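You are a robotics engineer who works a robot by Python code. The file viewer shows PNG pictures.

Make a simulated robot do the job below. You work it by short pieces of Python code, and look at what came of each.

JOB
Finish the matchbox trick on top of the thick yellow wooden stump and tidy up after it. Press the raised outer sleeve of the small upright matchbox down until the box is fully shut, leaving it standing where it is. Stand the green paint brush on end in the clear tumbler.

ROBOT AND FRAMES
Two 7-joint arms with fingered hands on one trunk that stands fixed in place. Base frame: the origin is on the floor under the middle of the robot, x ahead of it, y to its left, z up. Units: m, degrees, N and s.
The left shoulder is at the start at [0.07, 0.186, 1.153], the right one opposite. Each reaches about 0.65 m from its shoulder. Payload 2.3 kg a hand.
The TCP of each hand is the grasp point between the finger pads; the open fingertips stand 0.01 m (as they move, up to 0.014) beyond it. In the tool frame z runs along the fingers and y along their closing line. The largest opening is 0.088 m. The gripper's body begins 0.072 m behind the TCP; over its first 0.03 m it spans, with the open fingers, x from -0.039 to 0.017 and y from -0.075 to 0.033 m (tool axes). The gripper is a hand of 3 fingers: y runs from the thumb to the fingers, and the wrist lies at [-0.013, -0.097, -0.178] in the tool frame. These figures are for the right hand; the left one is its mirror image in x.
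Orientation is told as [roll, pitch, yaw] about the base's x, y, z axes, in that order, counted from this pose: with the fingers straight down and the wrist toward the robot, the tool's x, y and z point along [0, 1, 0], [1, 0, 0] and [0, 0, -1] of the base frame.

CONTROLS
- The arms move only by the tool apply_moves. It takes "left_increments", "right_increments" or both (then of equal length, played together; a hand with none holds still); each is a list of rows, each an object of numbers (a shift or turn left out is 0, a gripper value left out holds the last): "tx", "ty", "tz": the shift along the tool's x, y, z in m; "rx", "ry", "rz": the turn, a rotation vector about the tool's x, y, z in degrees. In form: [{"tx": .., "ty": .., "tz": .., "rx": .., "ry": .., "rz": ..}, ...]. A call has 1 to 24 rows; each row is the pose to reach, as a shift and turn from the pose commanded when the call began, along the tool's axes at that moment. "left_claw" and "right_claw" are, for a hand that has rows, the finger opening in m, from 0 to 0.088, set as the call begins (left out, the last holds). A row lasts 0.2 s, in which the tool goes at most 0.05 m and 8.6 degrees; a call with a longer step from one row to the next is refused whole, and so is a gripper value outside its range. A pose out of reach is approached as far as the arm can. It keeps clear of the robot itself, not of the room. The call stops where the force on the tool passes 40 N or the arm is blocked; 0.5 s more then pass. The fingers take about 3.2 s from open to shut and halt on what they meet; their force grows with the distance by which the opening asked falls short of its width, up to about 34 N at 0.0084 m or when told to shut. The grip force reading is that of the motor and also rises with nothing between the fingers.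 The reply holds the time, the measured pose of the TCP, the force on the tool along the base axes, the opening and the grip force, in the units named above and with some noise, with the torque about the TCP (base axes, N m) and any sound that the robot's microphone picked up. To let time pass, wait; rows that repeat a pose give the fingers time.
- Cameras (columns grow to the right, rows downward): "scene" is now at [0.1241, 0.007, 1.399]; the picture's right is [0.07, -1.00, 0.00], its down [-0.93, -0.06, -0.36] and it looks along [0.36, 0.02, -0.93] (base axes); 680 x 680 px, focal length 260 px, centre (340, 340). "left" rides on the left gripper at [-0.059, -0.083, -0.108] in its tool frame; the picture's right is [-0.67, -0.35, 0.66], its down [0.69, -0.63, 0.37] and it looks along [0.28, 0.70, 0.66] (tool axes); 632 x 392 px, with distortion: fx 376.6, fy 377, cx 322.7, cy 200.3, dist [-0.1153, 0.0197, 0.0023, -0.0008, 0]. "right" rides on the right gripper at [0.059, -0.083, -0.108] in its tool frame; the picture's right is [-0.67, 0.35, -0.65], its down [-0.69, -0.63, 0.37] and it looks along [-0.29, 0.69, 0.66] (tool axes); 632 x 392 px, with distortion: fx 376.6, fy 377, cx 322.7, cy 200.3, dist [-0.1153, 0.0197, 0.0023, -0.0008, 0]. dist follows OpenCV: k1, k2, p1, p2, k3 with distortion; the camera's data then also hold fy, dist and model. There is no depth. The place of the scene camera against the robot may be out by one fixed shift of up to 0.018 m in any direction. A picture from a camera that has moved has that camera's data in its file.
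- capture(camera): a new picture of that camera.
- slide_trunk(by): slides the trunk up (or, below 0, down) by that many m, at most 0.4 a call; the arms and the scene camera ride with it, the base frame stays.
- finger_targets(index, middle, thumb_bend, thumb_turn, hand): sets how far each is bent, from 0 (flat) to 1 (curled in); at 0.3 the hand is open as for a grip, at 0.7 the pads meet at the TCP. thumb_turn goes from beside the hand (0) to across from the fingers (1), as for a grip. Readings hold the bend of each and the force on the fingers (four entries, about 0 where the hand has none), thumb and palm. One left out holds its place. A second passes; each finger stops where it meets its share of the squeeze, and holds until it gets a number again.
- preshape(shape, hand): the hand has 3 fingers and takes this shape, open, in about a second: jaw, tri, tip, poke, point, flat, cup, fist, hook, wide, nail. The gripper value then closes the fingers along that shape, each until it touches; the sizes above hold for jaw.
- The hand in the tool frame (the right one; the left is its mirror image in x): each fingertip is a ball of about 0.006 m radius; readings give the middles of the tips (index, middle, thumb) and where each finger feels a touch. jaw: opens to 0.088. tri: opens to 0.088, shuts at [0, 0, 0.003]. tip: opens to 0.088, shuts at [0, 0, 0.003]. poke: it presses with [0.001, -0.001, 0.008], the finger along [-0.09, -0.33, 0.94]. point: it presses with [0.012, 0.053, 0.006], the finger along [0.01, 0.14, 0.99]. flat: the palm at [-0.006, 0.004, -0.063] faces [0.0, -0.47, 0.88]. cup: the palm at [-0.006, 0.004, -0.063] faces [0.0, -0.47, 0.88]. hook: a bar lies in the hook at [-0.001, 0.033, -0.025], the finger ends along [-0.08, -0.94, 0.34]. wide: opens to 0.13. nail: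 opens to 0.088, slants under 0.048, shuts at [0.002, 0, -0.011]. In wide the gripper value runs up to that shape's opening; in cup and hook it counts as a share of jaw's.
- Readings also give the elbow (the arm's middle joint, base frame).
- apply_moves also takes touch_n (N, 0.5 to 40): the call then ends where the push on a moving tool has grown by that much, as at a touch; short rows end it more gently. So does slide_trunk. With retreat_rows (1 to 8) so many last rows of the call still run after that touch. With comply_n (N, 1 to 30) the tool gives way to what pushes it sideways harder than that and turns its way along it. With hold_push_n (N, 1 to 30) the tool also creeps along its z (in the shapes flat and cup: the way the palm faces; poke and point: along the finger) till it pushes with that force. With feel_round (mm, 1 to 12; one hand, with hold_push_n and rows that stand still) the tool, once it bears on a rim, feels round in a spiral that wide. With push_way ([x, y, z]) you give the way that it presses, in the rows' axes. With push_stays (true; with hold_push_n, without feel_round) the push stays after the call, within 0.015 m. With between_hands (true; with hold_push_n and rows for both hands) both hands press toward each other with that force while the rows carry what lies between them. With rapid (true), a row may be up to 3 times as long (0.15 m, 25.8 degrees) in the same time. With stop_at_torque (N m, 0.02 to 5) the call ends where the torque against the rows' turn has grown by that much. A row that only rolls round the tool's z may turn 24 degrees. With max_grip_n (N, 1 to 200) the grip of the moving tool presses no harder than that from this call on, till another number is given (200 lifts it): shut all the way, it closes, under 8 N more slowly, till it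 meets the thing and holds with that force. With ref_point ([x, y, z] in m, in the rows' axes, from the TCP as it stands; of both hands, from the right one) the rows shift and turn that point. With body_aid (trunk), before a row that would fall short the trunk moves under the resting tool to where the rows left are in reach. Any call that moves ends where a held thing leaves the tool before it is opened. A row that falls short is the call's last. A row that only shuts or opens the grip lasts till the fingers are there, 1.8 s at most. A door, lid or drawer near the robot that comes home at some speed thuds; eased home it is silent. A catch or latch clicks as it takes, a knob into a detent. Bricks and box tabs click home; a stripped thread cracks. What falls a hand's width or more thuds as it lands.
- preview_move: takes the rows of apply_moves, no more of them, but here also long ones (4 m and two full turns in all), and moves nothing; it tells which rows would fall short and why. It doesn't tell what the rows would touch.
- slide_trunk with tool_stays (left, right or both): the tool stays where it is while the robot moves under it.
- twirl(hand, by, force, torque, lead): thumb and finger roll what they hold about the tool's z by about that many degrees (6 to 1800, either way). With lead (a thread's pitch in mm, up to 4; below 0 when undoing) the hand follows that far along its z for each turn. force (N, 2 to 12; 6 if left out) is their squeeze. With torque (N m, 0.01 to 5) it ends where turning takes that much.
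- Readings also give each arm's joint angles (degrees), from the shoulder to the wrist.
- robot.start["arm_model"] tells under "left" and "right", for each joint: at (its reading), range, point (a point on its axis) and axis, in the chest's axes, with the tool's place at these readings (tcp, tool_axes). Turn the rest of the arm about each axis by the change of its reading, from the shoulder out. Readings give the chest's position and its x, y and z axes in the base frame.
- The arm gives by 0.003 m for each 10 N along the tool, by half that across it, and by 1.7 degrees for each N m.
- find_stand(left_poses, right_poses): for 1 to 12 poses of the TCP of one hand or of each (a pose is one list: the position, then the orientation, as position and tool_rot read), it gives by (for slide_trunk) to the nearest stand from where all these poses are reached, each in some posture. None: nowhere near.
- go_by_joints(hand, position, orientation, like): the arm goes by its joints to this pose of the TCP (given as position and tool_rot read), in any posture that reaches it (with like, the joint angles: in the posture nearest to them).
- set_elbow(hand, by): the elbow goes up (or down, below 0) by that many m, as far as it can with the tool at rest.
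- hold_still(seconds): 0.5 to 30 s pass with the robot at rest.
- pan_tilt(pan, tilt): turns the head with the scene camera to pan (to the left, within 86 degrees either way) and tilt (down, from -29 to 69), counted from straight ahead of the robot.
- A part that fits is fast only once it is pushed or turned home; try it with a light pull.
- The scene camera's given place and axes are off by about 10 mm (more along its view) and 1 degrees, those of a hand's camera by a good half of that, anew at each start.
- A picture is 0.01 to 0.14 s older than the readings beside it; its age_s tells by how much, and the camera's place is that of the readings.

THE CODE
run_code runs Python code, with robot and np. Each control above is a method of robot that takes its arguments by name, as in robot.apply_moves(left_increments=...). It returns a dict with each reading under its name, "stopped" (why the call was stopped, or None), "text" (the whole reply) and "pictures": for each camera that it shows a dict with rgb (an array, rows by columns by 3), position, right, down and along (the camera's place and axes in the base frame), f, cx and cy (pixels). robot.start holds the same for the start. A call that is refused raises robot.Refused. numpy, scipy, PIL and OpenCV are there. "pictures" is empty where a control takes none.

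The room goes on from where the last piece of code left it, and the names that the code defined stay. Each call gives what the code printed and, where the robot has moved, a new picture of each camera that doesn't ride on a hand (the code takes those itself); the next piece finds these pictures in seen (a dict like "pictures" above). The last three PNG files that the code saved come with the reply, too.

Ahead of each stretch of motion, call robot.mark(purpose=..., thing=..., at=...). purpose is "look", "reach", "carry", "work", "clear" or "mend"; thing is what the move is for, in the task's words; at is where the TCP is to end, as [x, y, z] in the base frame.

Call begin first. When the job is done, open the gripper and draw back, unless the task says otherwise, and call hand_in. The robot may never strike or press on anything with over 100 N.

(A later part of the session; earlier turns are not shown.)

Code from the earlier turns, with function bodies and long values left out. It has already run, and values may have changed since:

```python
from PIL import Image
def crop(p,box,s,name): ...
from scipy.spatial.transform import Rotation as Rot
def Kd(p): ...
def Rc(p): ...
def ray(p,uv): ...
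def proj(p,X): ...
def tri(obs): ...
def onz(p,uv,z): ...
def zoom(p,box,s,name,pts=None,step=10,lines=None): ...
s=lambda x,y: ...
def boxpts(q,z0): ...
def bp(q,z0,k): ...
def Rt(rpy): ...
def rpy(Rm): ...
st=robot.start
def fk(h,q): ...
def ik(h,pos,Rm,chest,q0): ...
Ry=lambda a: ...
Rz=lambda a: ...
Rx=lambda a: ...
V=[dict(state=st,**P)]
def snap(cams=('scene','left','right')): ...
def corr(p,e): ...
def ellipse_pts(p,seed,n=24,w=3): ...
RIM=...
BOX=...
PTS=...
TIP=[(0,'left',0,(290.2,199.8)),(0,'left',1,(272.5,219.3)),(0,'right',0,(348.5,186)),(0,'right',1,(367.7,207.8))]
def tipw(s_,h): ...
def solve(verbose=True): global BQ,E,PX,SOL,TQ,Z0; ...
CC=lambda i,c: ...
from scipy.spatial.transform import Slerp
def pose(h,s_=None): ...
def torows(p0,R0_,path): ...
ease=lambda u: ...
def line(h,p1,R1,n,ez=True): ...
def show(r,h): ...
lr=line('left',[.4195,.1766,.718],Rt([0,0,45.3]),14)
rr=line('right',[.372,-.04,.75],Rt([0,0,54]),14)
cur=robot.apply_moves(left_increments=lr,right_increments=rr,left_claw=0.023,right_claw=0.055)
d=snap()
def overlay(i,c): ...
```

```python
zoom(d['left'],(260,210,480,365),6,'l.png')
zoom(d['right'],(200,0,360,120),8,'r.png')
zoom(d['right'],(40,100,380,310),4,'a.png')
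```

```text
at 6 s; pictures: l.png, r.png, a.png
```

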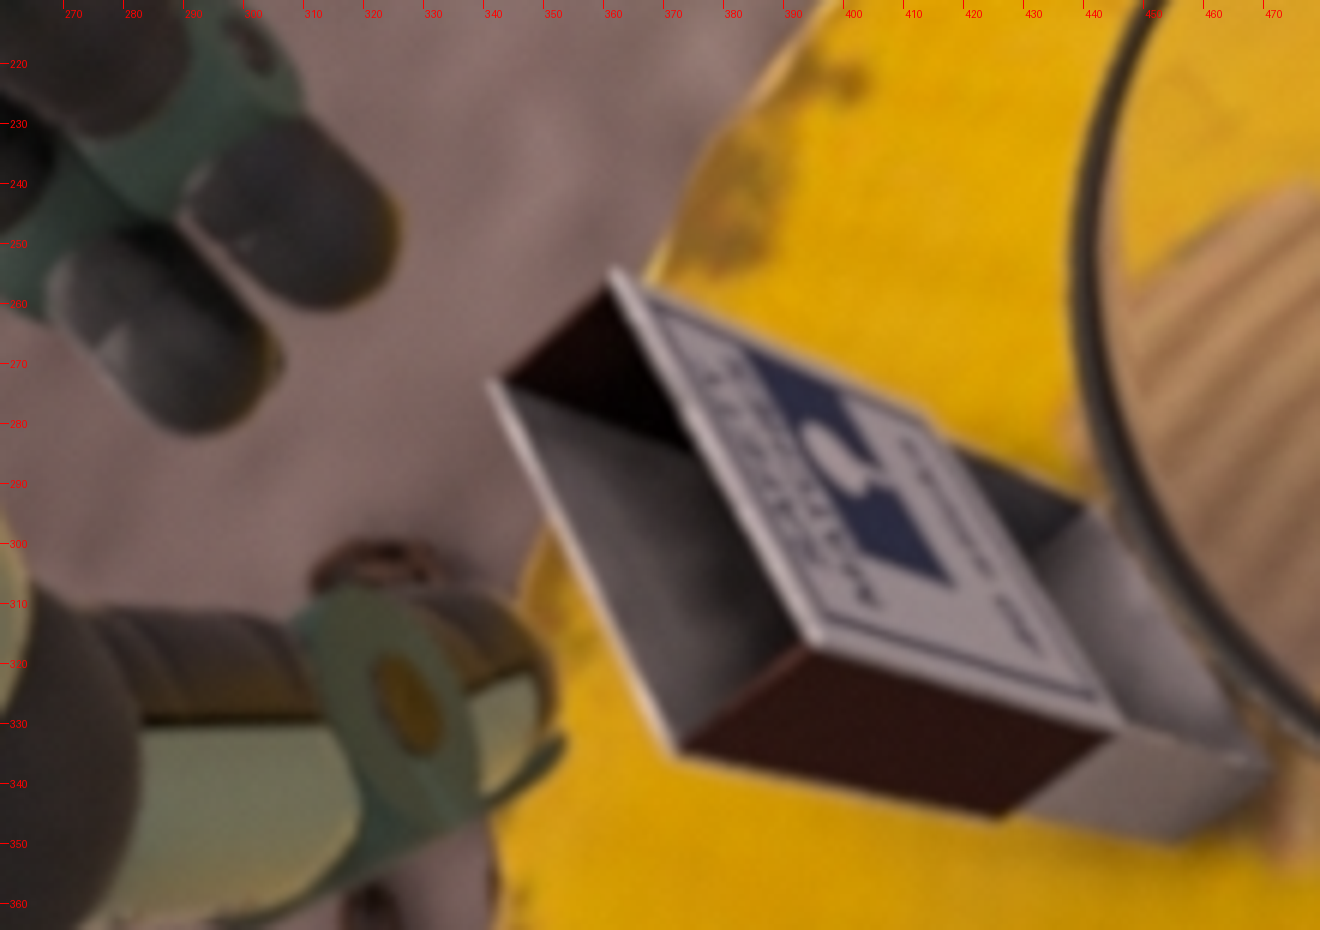

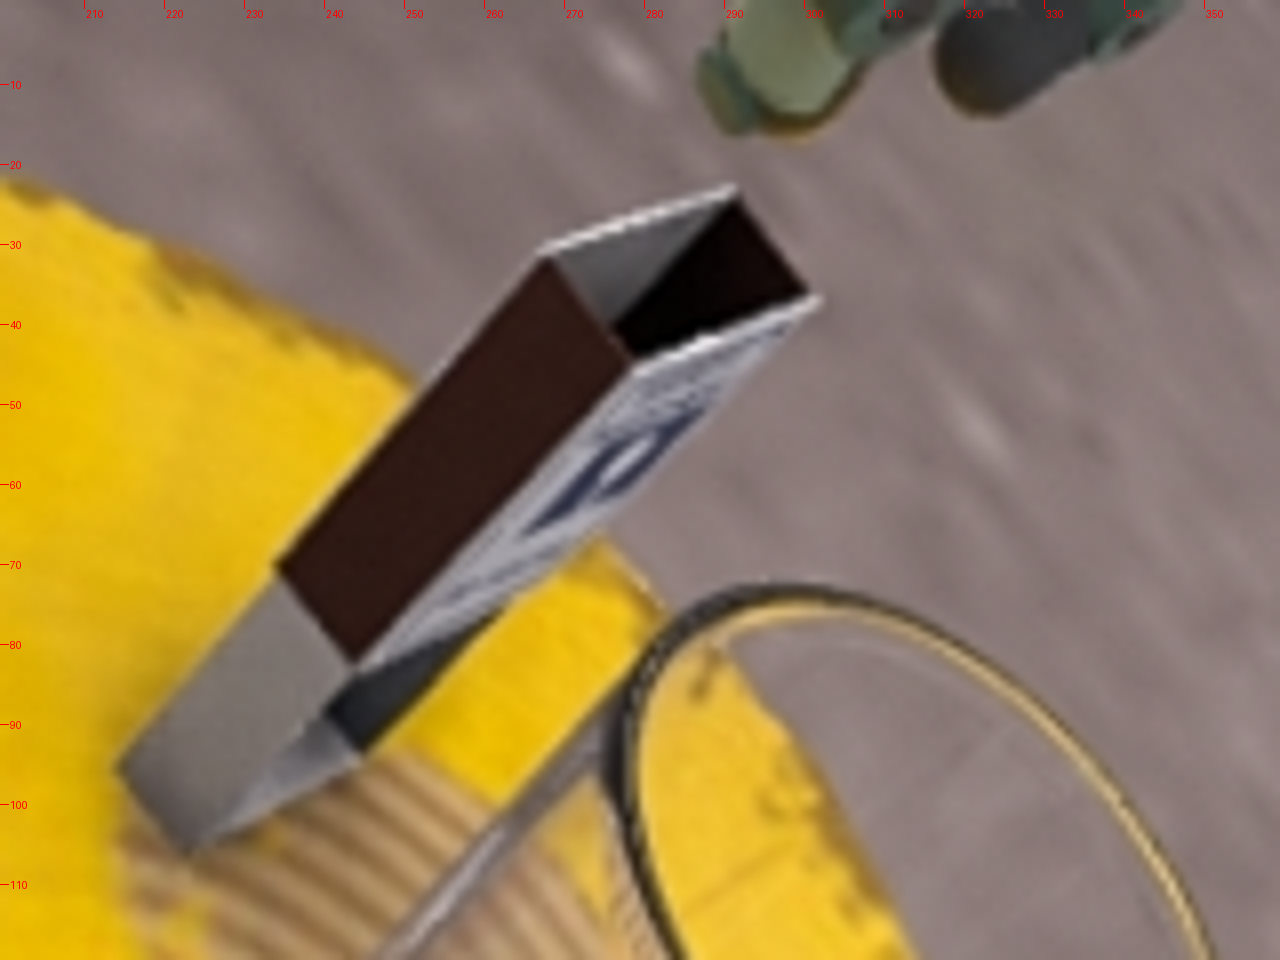

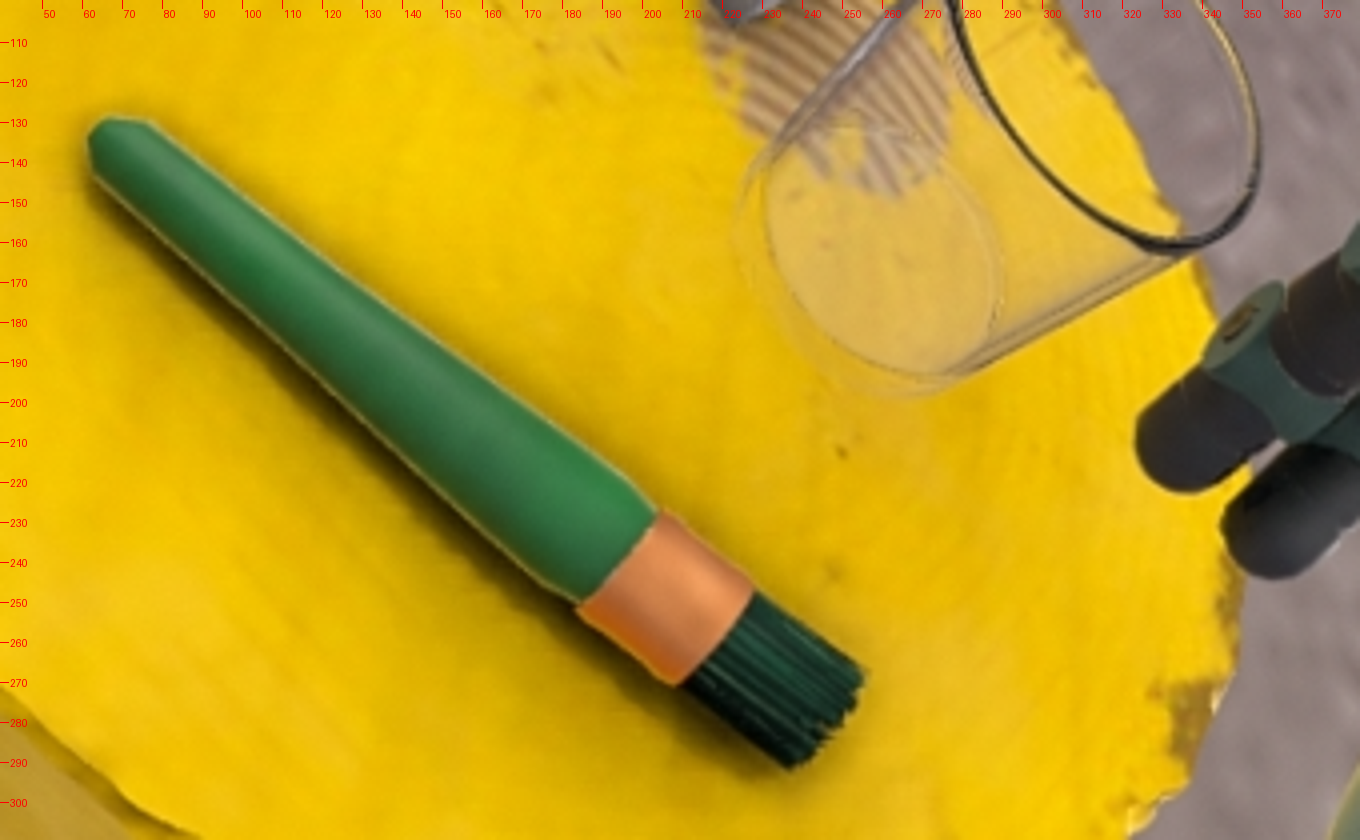

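```python
BOX+=[(2,'left',k,uv) for k,uv in [((1,1,'t'),(340.3,273)),((1,-1,'t'),(362.3,253.8)),((-1,-1,'t'),(396.2,316.6)),((-1,1,'t'),(370.8,335.8)),((-1,1,'s'),(425.5,346.7)),((-1,-1,'s'),(447.2,330.8)),((1,-1,'s'),(414,278.7)),((1,-1,'b'),(442.2,294)),((-1,-1,'b'),(472,337)),((-1,1,'b'),(455,350))]]
BOX+=[(2,'right',k,uv) for k,uv in [((1,1,'t'),(291,22.3)),((1,-1,'t'),(302.2,37)),((-1,-1,'t'),(279.3,46)),((-1,1,'t'),(266.8,30.6)),((-1,1,'s'),(233,69.5)),((-1,-1,'s'),(244.5,83.8)),((-1,1,'b'),(213.7,95.3)),((-1,-1,'b'),(223.3,106.8)),((1,-1,'b'),(244.5,94.5))]]
RIM+=[(2,'right',ellipse_pts(d['right'],[(297,73.5),(277,93),(290,131),(333,161),(353.5,138),(332,90)],w=4))]
ep=ellipse_pts(d['left'],[(550,153),(440,252),(545,354.5),(620,179),(615,334),(470,187),(470,325)],w=7); RIM+=[(2,'left',ep[ep[:,0]<622])]
PTS['s1'].append((2,'right',(249.8,212.4))); PTS['s2'].append((2,'right',(248,242.5)))
TIP+=[(2,'left',0,(312.7,247.6)),(2,'left',1,(292.8,268.5)),(2,'left',2,(337,323.5)),(2,'right',0,(336,209.7)),(2,'right',1,(357.7,231.5)),(2,'right',0,(323.6,6.8),'left'),(2,'right',2,(299,8.5),'left')]
o=solve(); print(o['tip'].round(1),o['pts'].round(1),o['box'].round(1))
def inbox(X):
    return (np.atleast_2d(X)-[BQ[0],BQ[1],Z0+BQ[5]])@Rz(np.degrees(BQ[2]))
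print(inbox(tipw(d['state'],'left')),d['state']['left_position'],d['state']['left_finger_gap'])
```

```text
E mm [[-4.2  2.1  5.5]
 [ 4.6 -7.  -1.6]
 [-2.  -1.4  6.5]] deg [[-0.31 -0.32  0.03]
 [-0.22  0.09 -0.35]
 [-0.4   0.26 -0.08]]
box [0.4241 0.1787 0.7902 0.0364 0.0151 0.0933 0.04  ] 45.27506703352933 z0 0.5866754115233244 sd [0.0003 0.0005 0.007  0.0003 0.0003 0.0006 0.0006 0.0009]
tumbler [0.452  0.108  0.6767 0.0389] [0.0005 0.0005 0.0007 0.0001]
prior 0.61 1.4
box 0.88 2.14
rim 0.62 2.13
pts 0.47 1.04
plane 0.7 0.71
tip 0.82 1.81
[ 0.5  0.2  0.9 -0.7 -0.8  1.  -1.7  0.1 -0.7 -0.9 -0.7 -0.4 -1.8  0.7
  0.2 -0.3 -0.4  0.9  0.5 -0.5 -0.7 -0.9] [-0.1 -0.4  0.1  0.9  0.  -0.1 -0.1  0.3 -0.4  0.3  0.4 -0.5 -0.1 -0.2
  0.5  1.  -0.6  0.2  0.2 -0.1  0.9 -0.6] [-0.3 -0.  -0.9 -1.7 -1.4 -1.4 -0.9  0.4 -0.7 -0.4 -0.8 -1.8 -1.6 -1.8
 -0.9 -1.1 -0.2 -0.5  1.3  1.3  1.5 -0.1  1.1  0.6  0.8  1.7  1.6  1.9
  1.8  0.7  1.2  0.2  1.2  0.5  2.1  1.5  0.   0.5  0.2  0.3 -0.3 -0.1
  0.4 -0.7 -0.1  0.   0.4 -0.1 -0.3  0.   0.3 -0.1  0.4  0.2 -0.7  0.5
 -0.2 -1.2  0.3 -0.4  0.3  0.2 -0.1  0.1 -0.4 -0.2 -0.1 -0.8  0.6  1.8
  0.2  1.4  0.6  0.2  0.1 -0.5  0.9 -0.4  1.6 -0.4  1.1  0.2  0.3 -0.6
 -0.  -0.6 -0.5 -0.6  0.2 -0.1]
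[[ 0.0125 -0.0039  0.0361]
 [ 0.0121  0.0101  0.0352]
 [-0.0226  0.0013  0.0353]] [0.4202, 0.1762, 0.7182] 0.022
at 6 s; pictures: none, as the robot has not moved
```

```python
cur=d['state']
p,Rm=pose('left'); Rb=Rz(np.degrees(BQ[2]))
tgt=p+Rb@[0.0051,-0.002,-0.0235]
robot.mark(purpose='reach',thing='raised outer sleeve of the matchbox',at=list(map(float,tgt)))
cur=robot.apply_moves(left_increments=line('left',tgt,Rt([0,0,45.3]),5))
show(cur,'left')
d=snap(); print(tgt,inbox(tipw(d['state'],'left')))
zoom(d['left'],(240,200,460,355),6,'l.png',**overlay(3,'left'))
zoom(d['right'],(200,0,360,120),8,'r.png',**overlay(3,'right'))
```

```text
stopped None
t: 7.2
left_position: [0.4249, 0.1789, 0.6946]
left_tool_rot: [0.1, 0.0, 45.0]
left_contact_force: [0.4, 0.3, 0.4]
left_ft_torque: [0.0, 0.01, -0.02]
left_finger_gap: 0.022
left_finger_force: 0.1
left_shape: jaw
left_bend: [0.6, 0.6, 0.6, 1.0]
left_finger forces: [0.1, 0.0, 0.0, 0.0, 0.1, 0.0]
left_fingertips: [[-0.005, 0.017, 0.0022], [0.009, 0.0167, 0.0031], [0.0004, -0.0181, 0.0029]]
left_joint angles: [106.2, -9.8, 7.2, 97.5, 68.4, 37.0, -15.4]
left_elbow: [0.2919, 0.1449, 1.0767]
left joints allow a turn about the tool's z of: [90.0, -80.0]
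[0.4252 0.1784 0.6947] [[ 0.0177 -0.0055  0.0124]
 [ 0.0174  0.0085  0.0116]
 [-0.0174  0.      0.0118]]
at 7 s; pictures: scene, l.png, r.png
```

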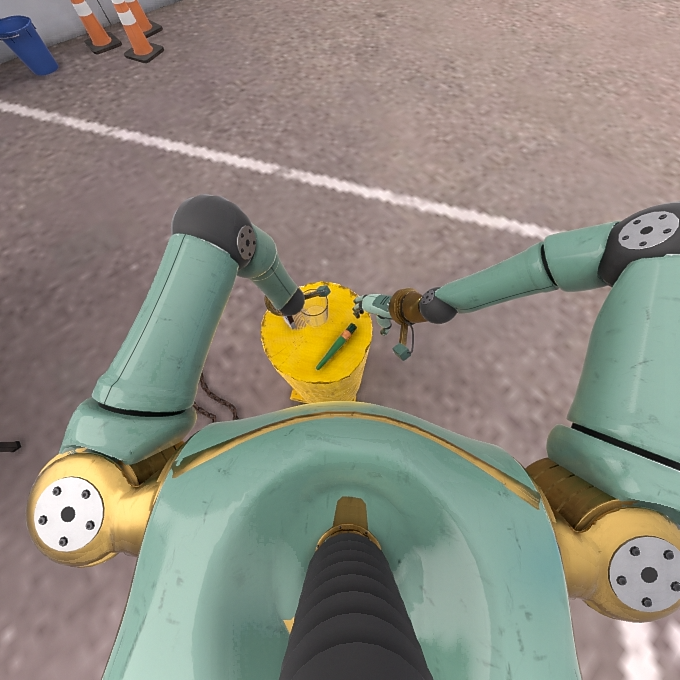

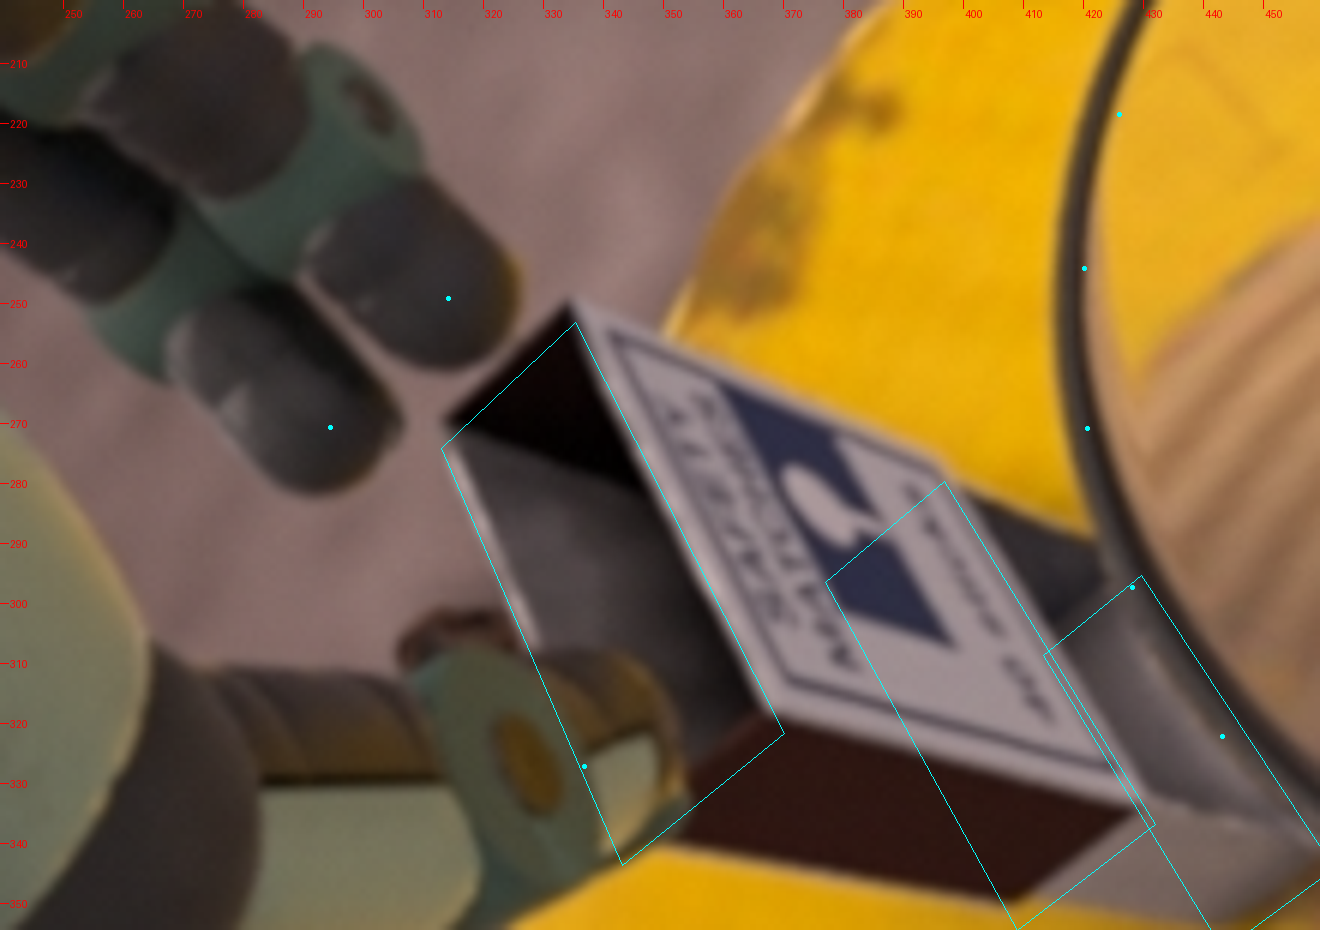

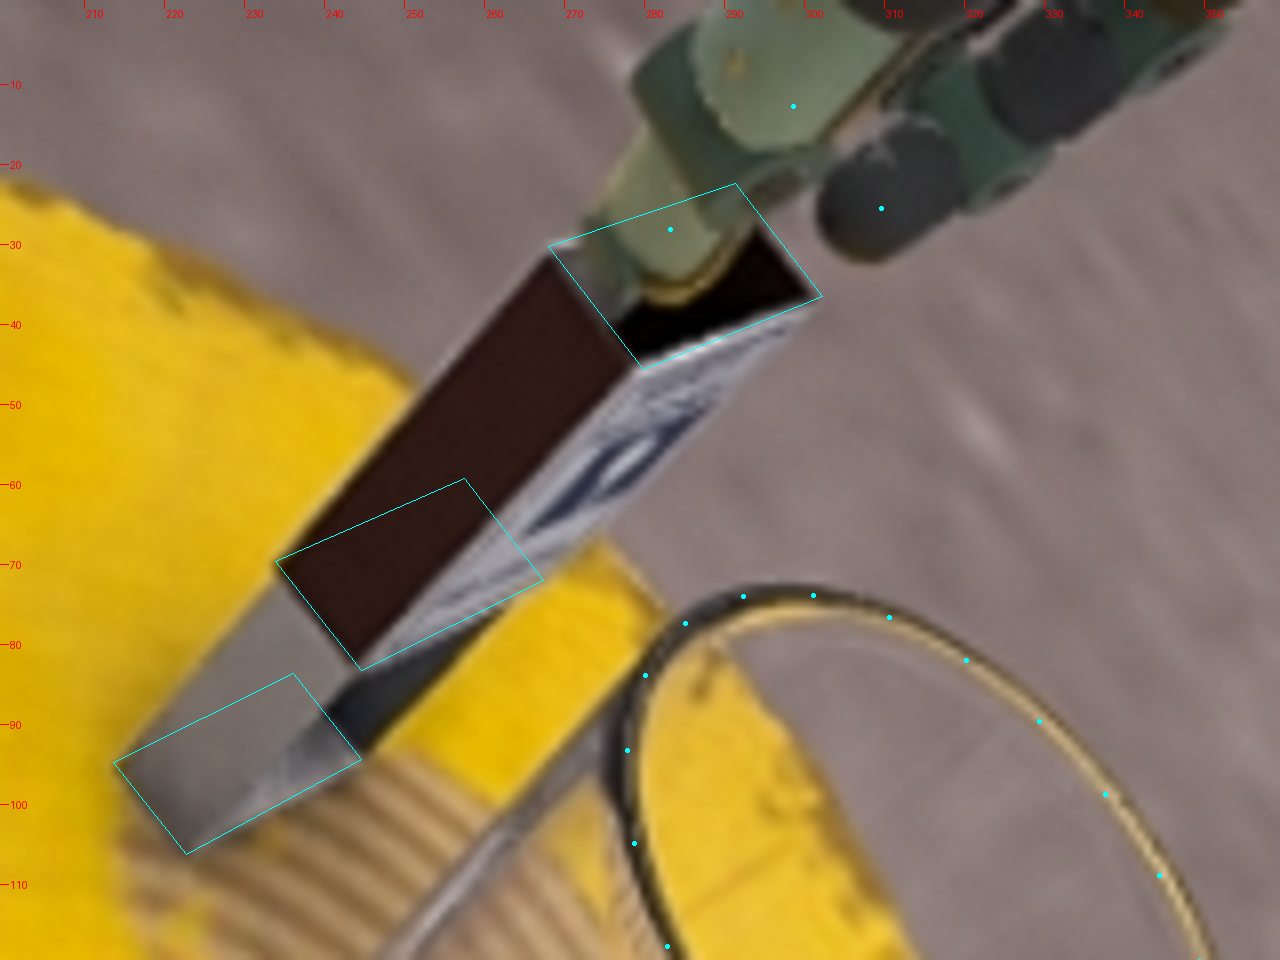

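```python
cur=d['state']; p,Rm=pose('left')
zs=list(np.arange(1,15)*0.003)+[0.0435,0.045,0.046,0.047,0.048]
path=[(p+Rb@[0.0007,0,-z],Rm) for z in zs]
robot.mark(purpose='work',thing='raised outer sleeve of the matchbox',at=list(map(float,path[-1][0])))
cur=robot.apply_moves(left_increments=torows(p,Rm,path),touch_n=6)
show(cur,'left')
d=snap(); print(inbox(tipw(d['state'],'left')))
zoom(d['left'],(240,200,460,375),6,'l.png')
zoom(d['right'],(190,10,330,120),9,'r.png')
```

```text
stopped None
t: 11.5
left_position: [0.4257, 0.1795, 0.6479]
left_tool_rot: [0.0, -0.3, 45.1]
left_contact_force: [-0.9, -0.6, 5.0]
left_ft_torque: [0.02, -0.03, -0.04]
left_finger_gap: 0.0229
left_finger_force: 0.1
left_shape: jaw
left_bend: [0.61, 0.61, 0.6, 1.0]
left_finger forces: [3.4, 1.0, 0.0, 0.0, 1.0, 0.0]
left_fingertips: [[-0.0052, 0.0158, 0.0027], [0.009, 0.0167, 0.0031], [0.0004, -0.0181, 0.0029]]
left_touch: [[-0.0072, 0.0175, 0.0088], [0.0081, 0.0148, 0.0094], [0.0004, -0.0179, 0.0081]]
left_joint angles: [94.2, -9.8, 5.3, 86.1, 66.8, 37.4, -15.0]
left_elbow: [0.2956, 0.1477, 1.0343]
left joints allow a turn about the tool's z of: [80.0, -60.0]
[[ 0.0175 -0.0059 -0.0347]
 [ 0.0184  0.0083 -0.0351]
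 [-0.0164 -0.0002 -0.035 ]]
at 12 s; pictures: scene, l.png, r.png
```

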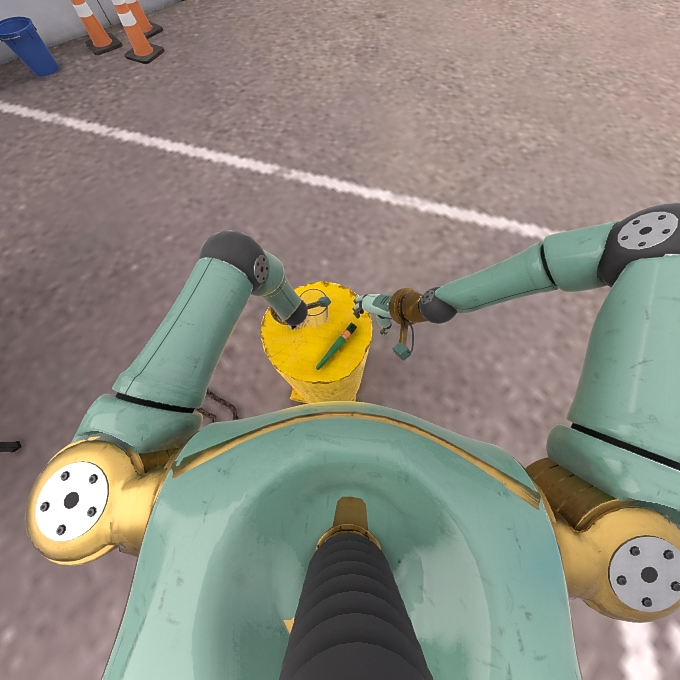

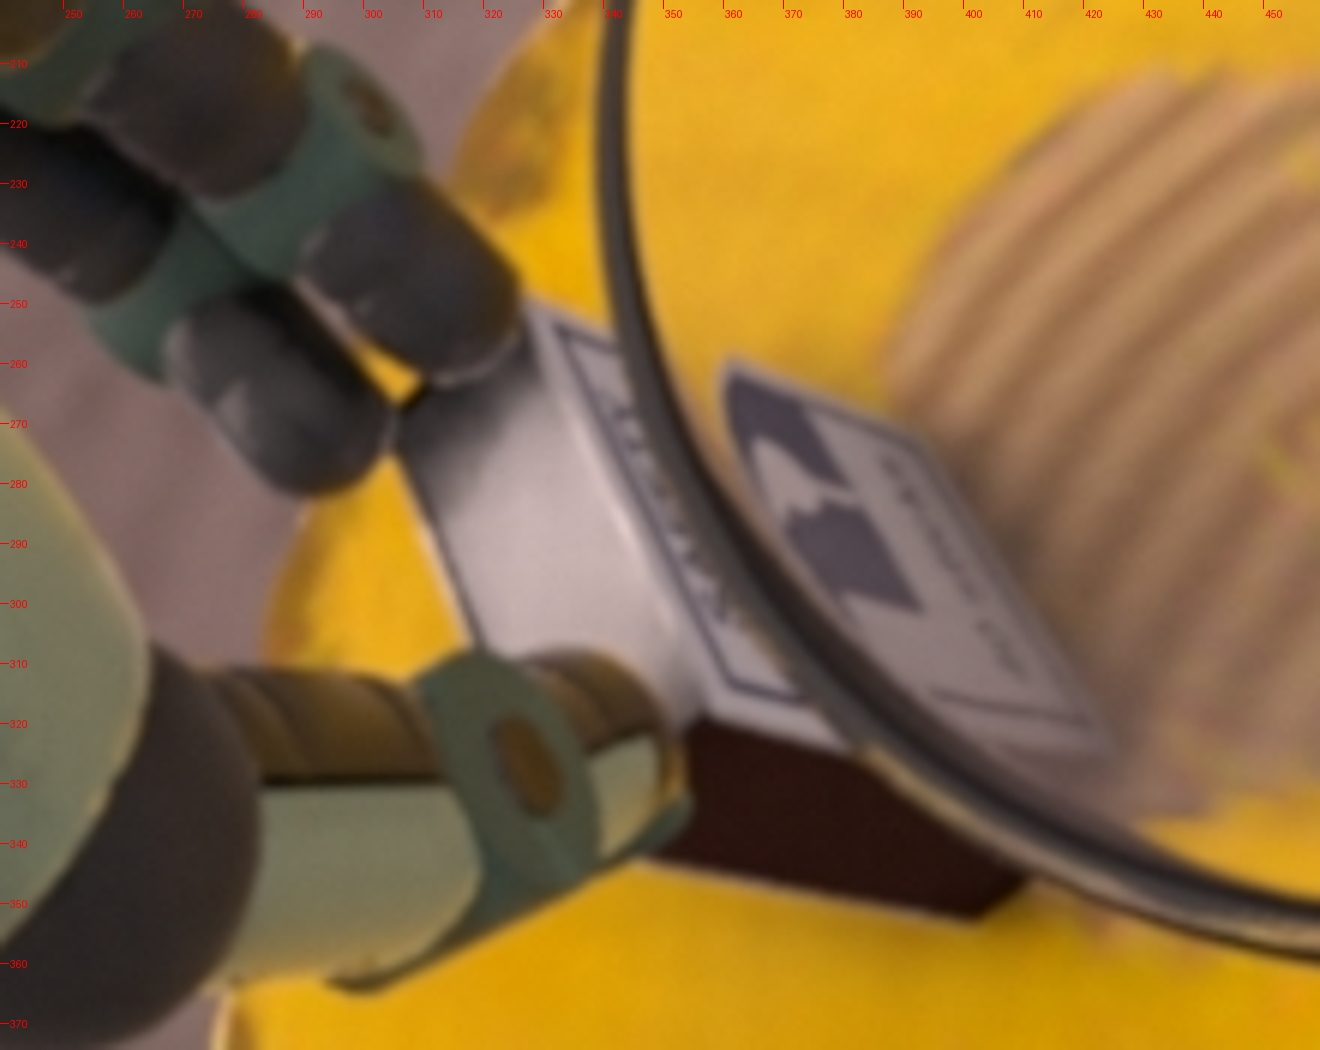

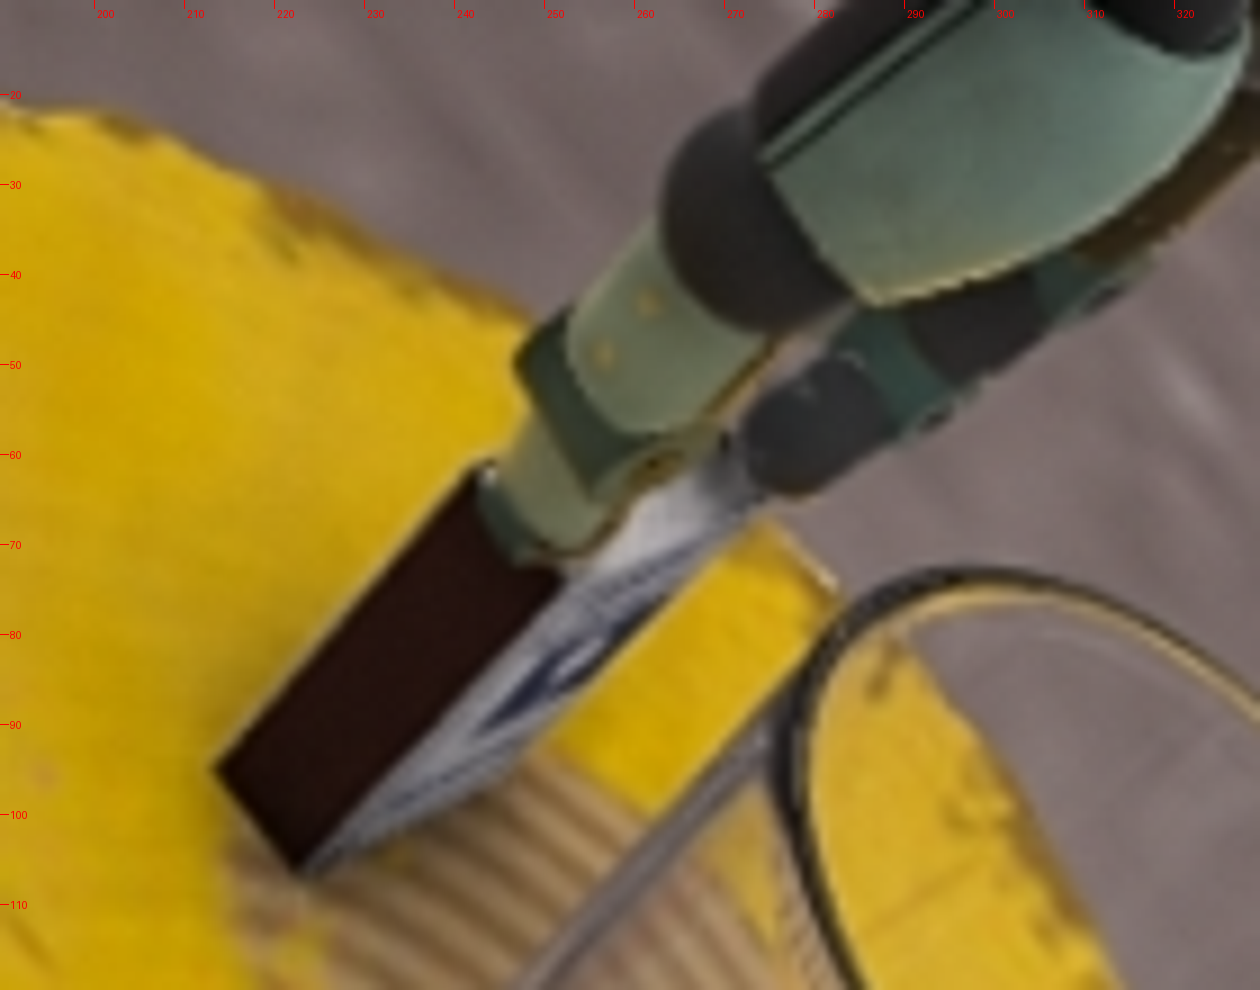

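```python
cur=robot.apply_moves(left_increments=[{'tz':z} for z in [.0005,.001,.0015]],touch_n=5)
show(cur,'left')
d=snap(); print(inbox(tipw(d['state'],'left')))
zoom(d['left'],(240,200,460,375),6,'l.png')
zoom(d['right'],(190,10,330,120),9,'r.png')
```

```text
stopped stopped in row 3 (left hand): the force on the tool changed by as much as was asked; the commanded pose now lies on the row's line, as far along as the tool got
t: 12.9
left_position: [0.4268, 0.1795, 0.6475]
left_tool_rot: [0.0, -0.5, 45.2]
left_contact_force: [0.4, 0.0, -0.4]
left_ft_torque: [0.03, -0.03, 0.0]
left_finger_gap: 0.0218
left_finger_force: 0.1
left_shape: jaw
left_bend: [0.58, 0.59, 0.6, 1.0]
left_finger forces: [0.0, 0.4, 0.0, 0.0, 0.6, 0.1]
left_fingertips: [[-0.0051, 0.0188, 0.0039], [0.0084, 0.0175, 0.0042], [0.0003, -0.0193, 0.0027]]
left_touch: [-, [0.0092, 0.0164, 0.0101], [0.0031, -0.0197, 0.009]]
left_joint angles: [94.4, -10.0, 5.3, 86.6, 66.5, 37.8, -14.3]
left_elbow: [0.298, 0.1462, 1.0301]
left joints allow a turn about the tool's z of: [80.0, -60.0]
stopped in row 3 (left hand): the force on the tool changed by as much as was asked; the commanded pose now lies on the row's line, as far along as the tool got
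[[ 0.0213 -0.0065 -0.0362]
 [ 0.02    0.007  -0.0365]
 [-0.0168 -0.0011 -0.0353]]
at 13 s; pictures: scene, l.png, r.png
```

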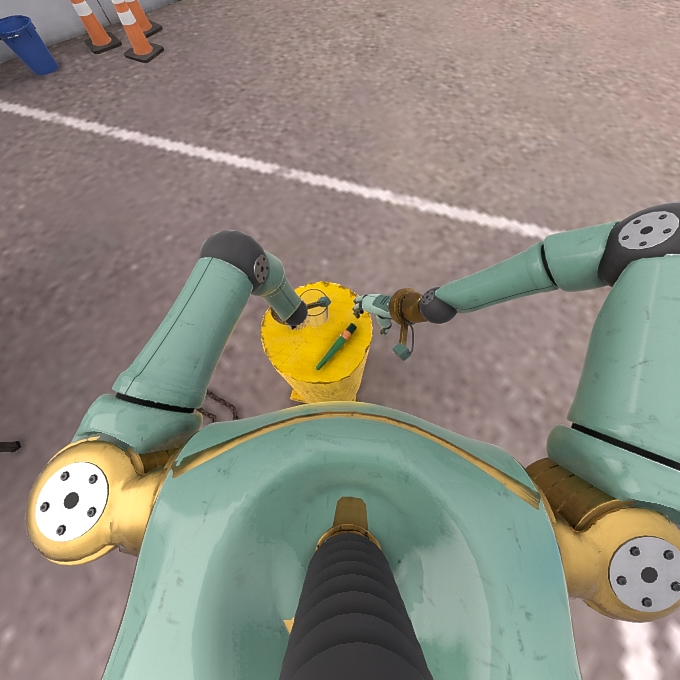

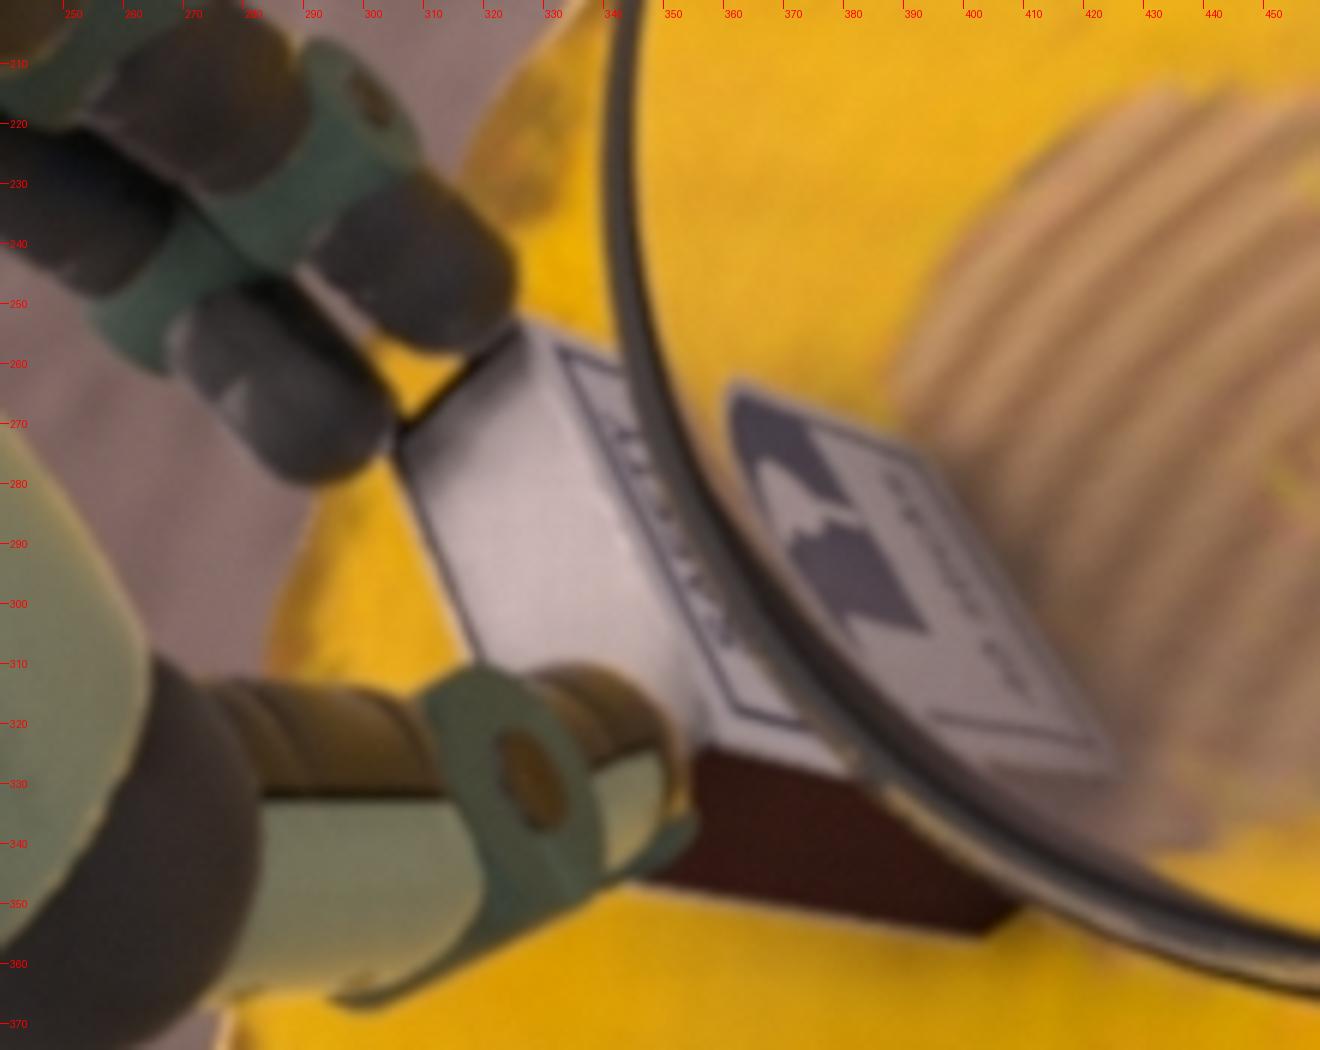

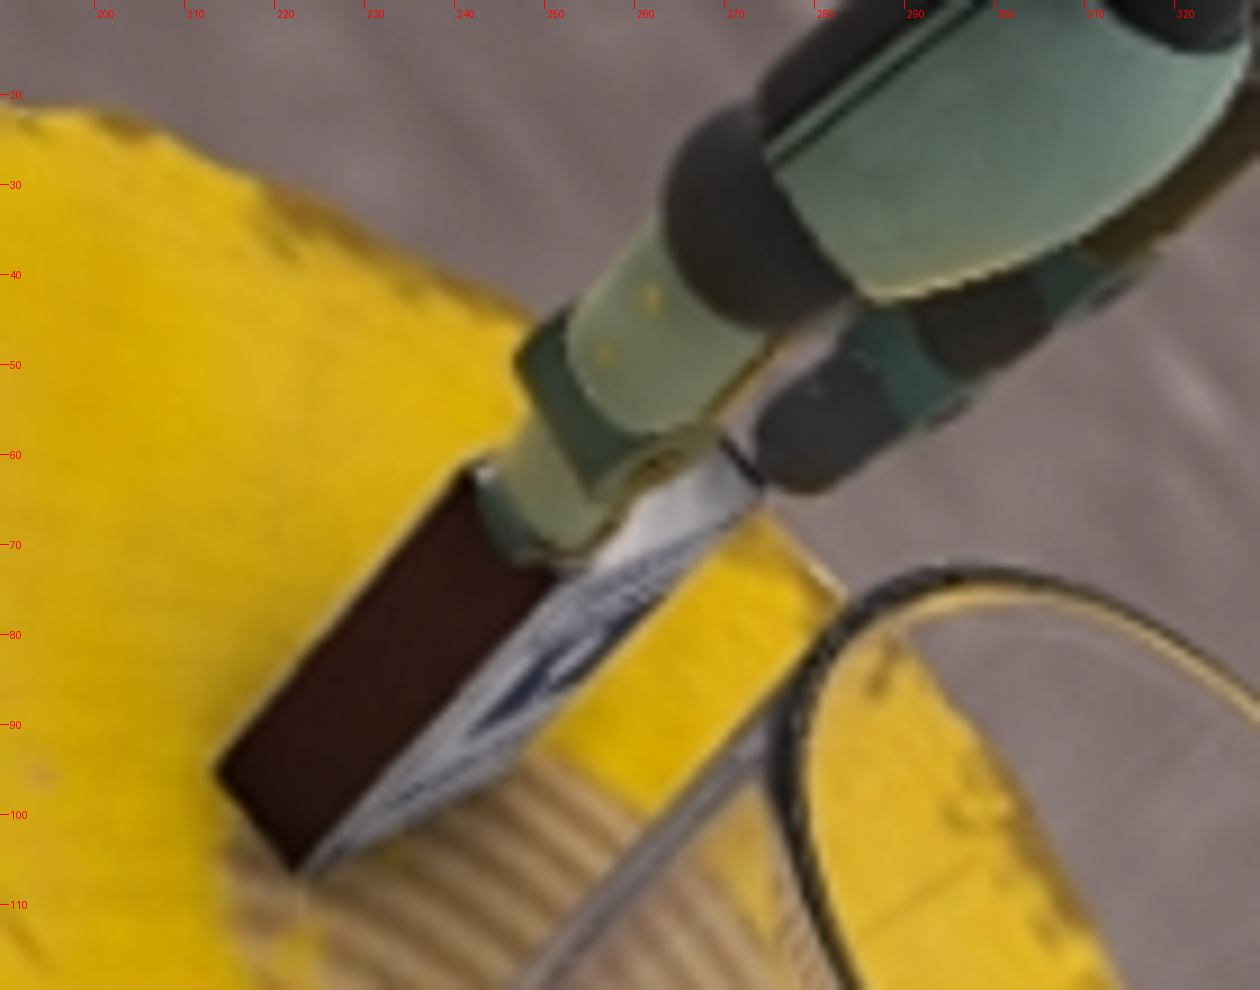

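```python
cur=d['state']; p,Rm=pose('left')
park=np.array([.285,.265,.745]); Rp=Rt([0,0,-10])
def bez(P_,u):
    P_=[np.array(a,float) for a in P_]
    while len(P_)>1: P_=[a+(b-a)*u for a,b in zip(P_,P_[1:])]
    return P_[0]
path=[(p+[0,0,z],Rm) for z in [.002,.006,.014,.026,.042]]
sl=Slerp([0,1],Rot.from_matrix([Rm,Rp])); n=12
for i in range(1,n+1):
    u=i/n; path.append((bez([p+[0,0,.042],p+[0,0,.10],park+[.01,-.005,0],park],u),sl(min(1,ease(u))).as_matrix()))
rows=torows(p,Rm,path)
pv=robot.preview_move(left_increments=rows)['text']; print(pv)
if pv.startswith('every row'):
    robot.mark(purpose='clear',thing='matchbox',at=list(map(float,park)))
    cur=robot.apply_moves(left_increments=rows); show(cur,'left')
    d=snap()
    zoom(d['left'],(0,0,632,392),2,'l.png',step=50)
    a=np.concatenate([V[2]['right']['rgb'][45:120,200:290],d['right']['rgb'][45:120,200:290]],1)
    Image.fromarray(a.astype(np.uint8)).resize((180*8,75*8),Image.BICUBIC).save('r.png')
```

```text
every row is in reach
left fingertips at the last pose, as now bent (base frame): [[0.301, 0.257, 0.742], [0.304, 0.271, 0.742], [0.266, 0.268, 0.743]]
stopped None
t: 17.3
left_position: [0.2842, 0.2648, 0.7465]
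left_tool_rot: [-0.5, 0.3, -10.1]
left_contact_force: [0.1, 0.0, -1.5]
left_ft_torque: [-0.02, 0.01, 0.03]
left_finger_gap: 0.0213
left_finger_force: 0.2
left_shape: jaw
left_bend: [0.59, 0.6, 0.6, 1.0]
left_finger forces: [0.0, 0.0, 0.0, 0.1, 0.1, 0.1]
left_fingertips: [[-0.0052, 0.0169, 0.0041], [0.0085, 0.0175, 0.003], [-0.0003, -0.018, 0.0023]]
left_joint angles: [125.9, 31.8, -25.5, 139.7, -39.8, 53.7, -15.0]
left_elbow: [0.2328, 0.3139, 1.1308]
left joints allow a turn about the tool's z of: [200.0, -10.0]
at 17 s; pictures: scene, l.png, r.png
```

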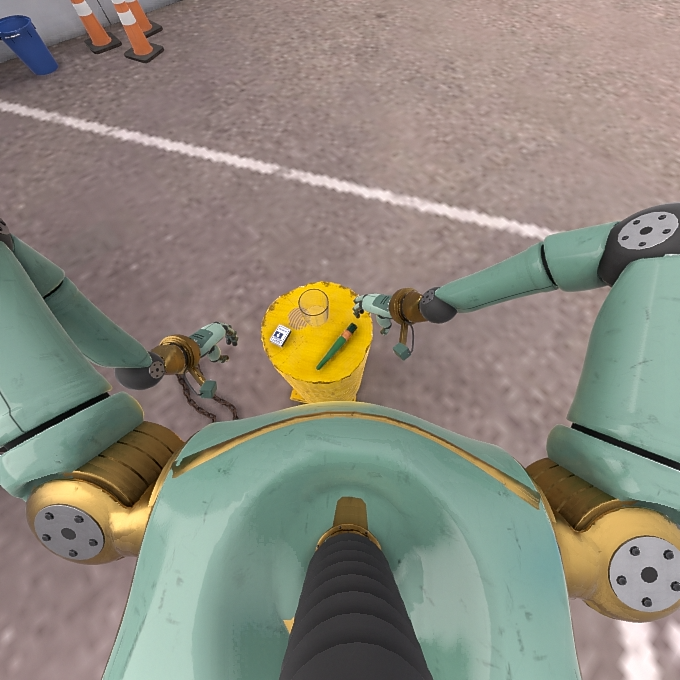

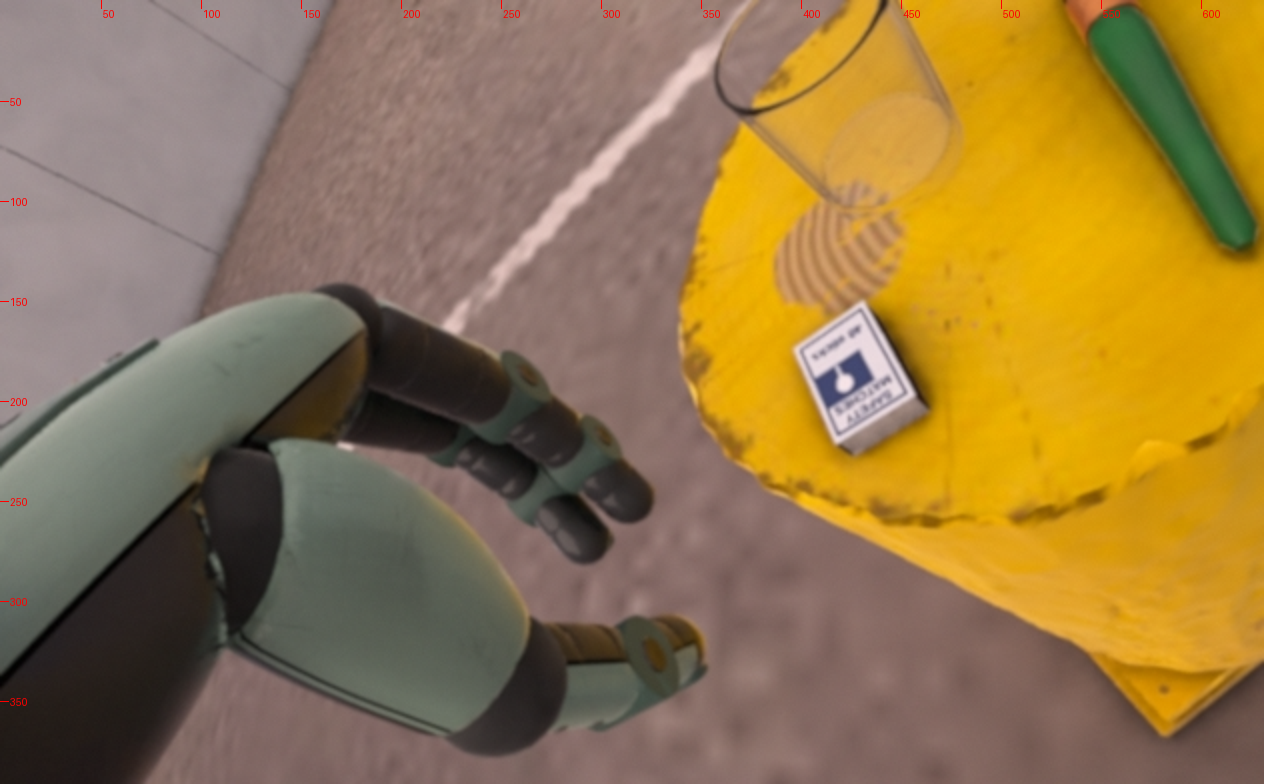

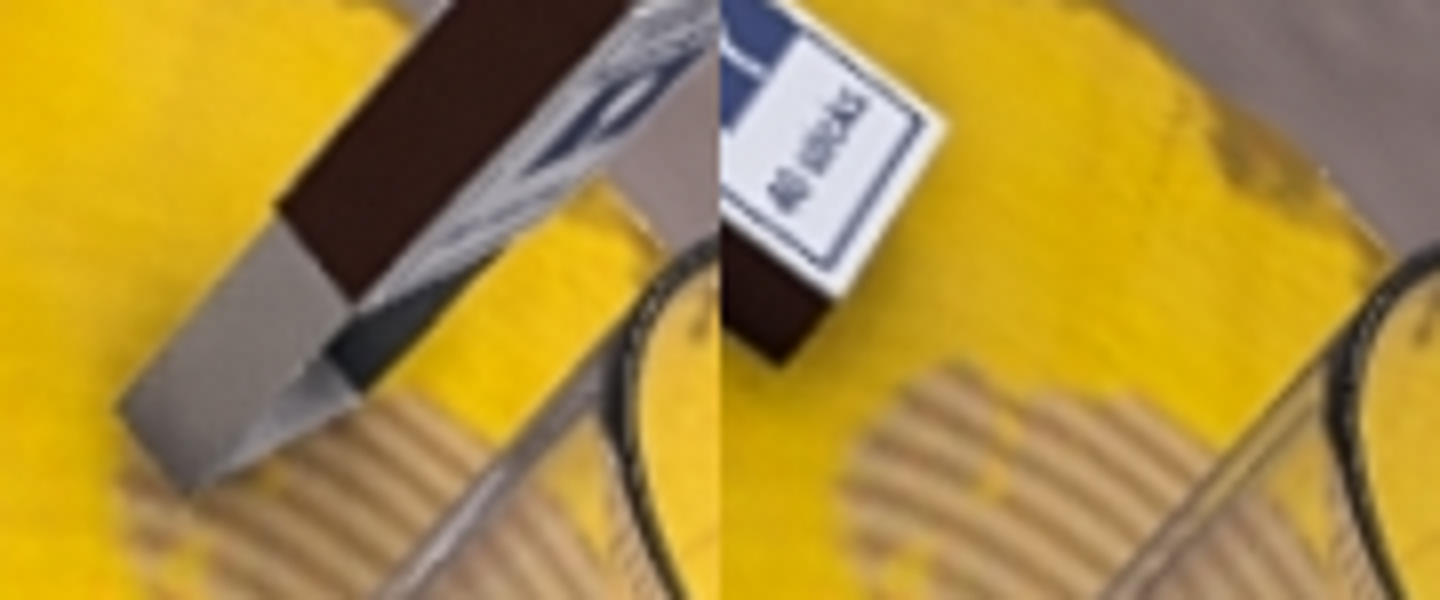

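```python
print(len(V)-1)
zoom(d['left'],(380,135,480,240),10,'l.png')
zoom(d['right'],(150,10,250,110),10,'r.png')
zoom(d['scene'],(255,310,305,360),18,'a.png',step=5)
```

```text
6
at 17 s; pictures: l.png, r.png, a.png
```

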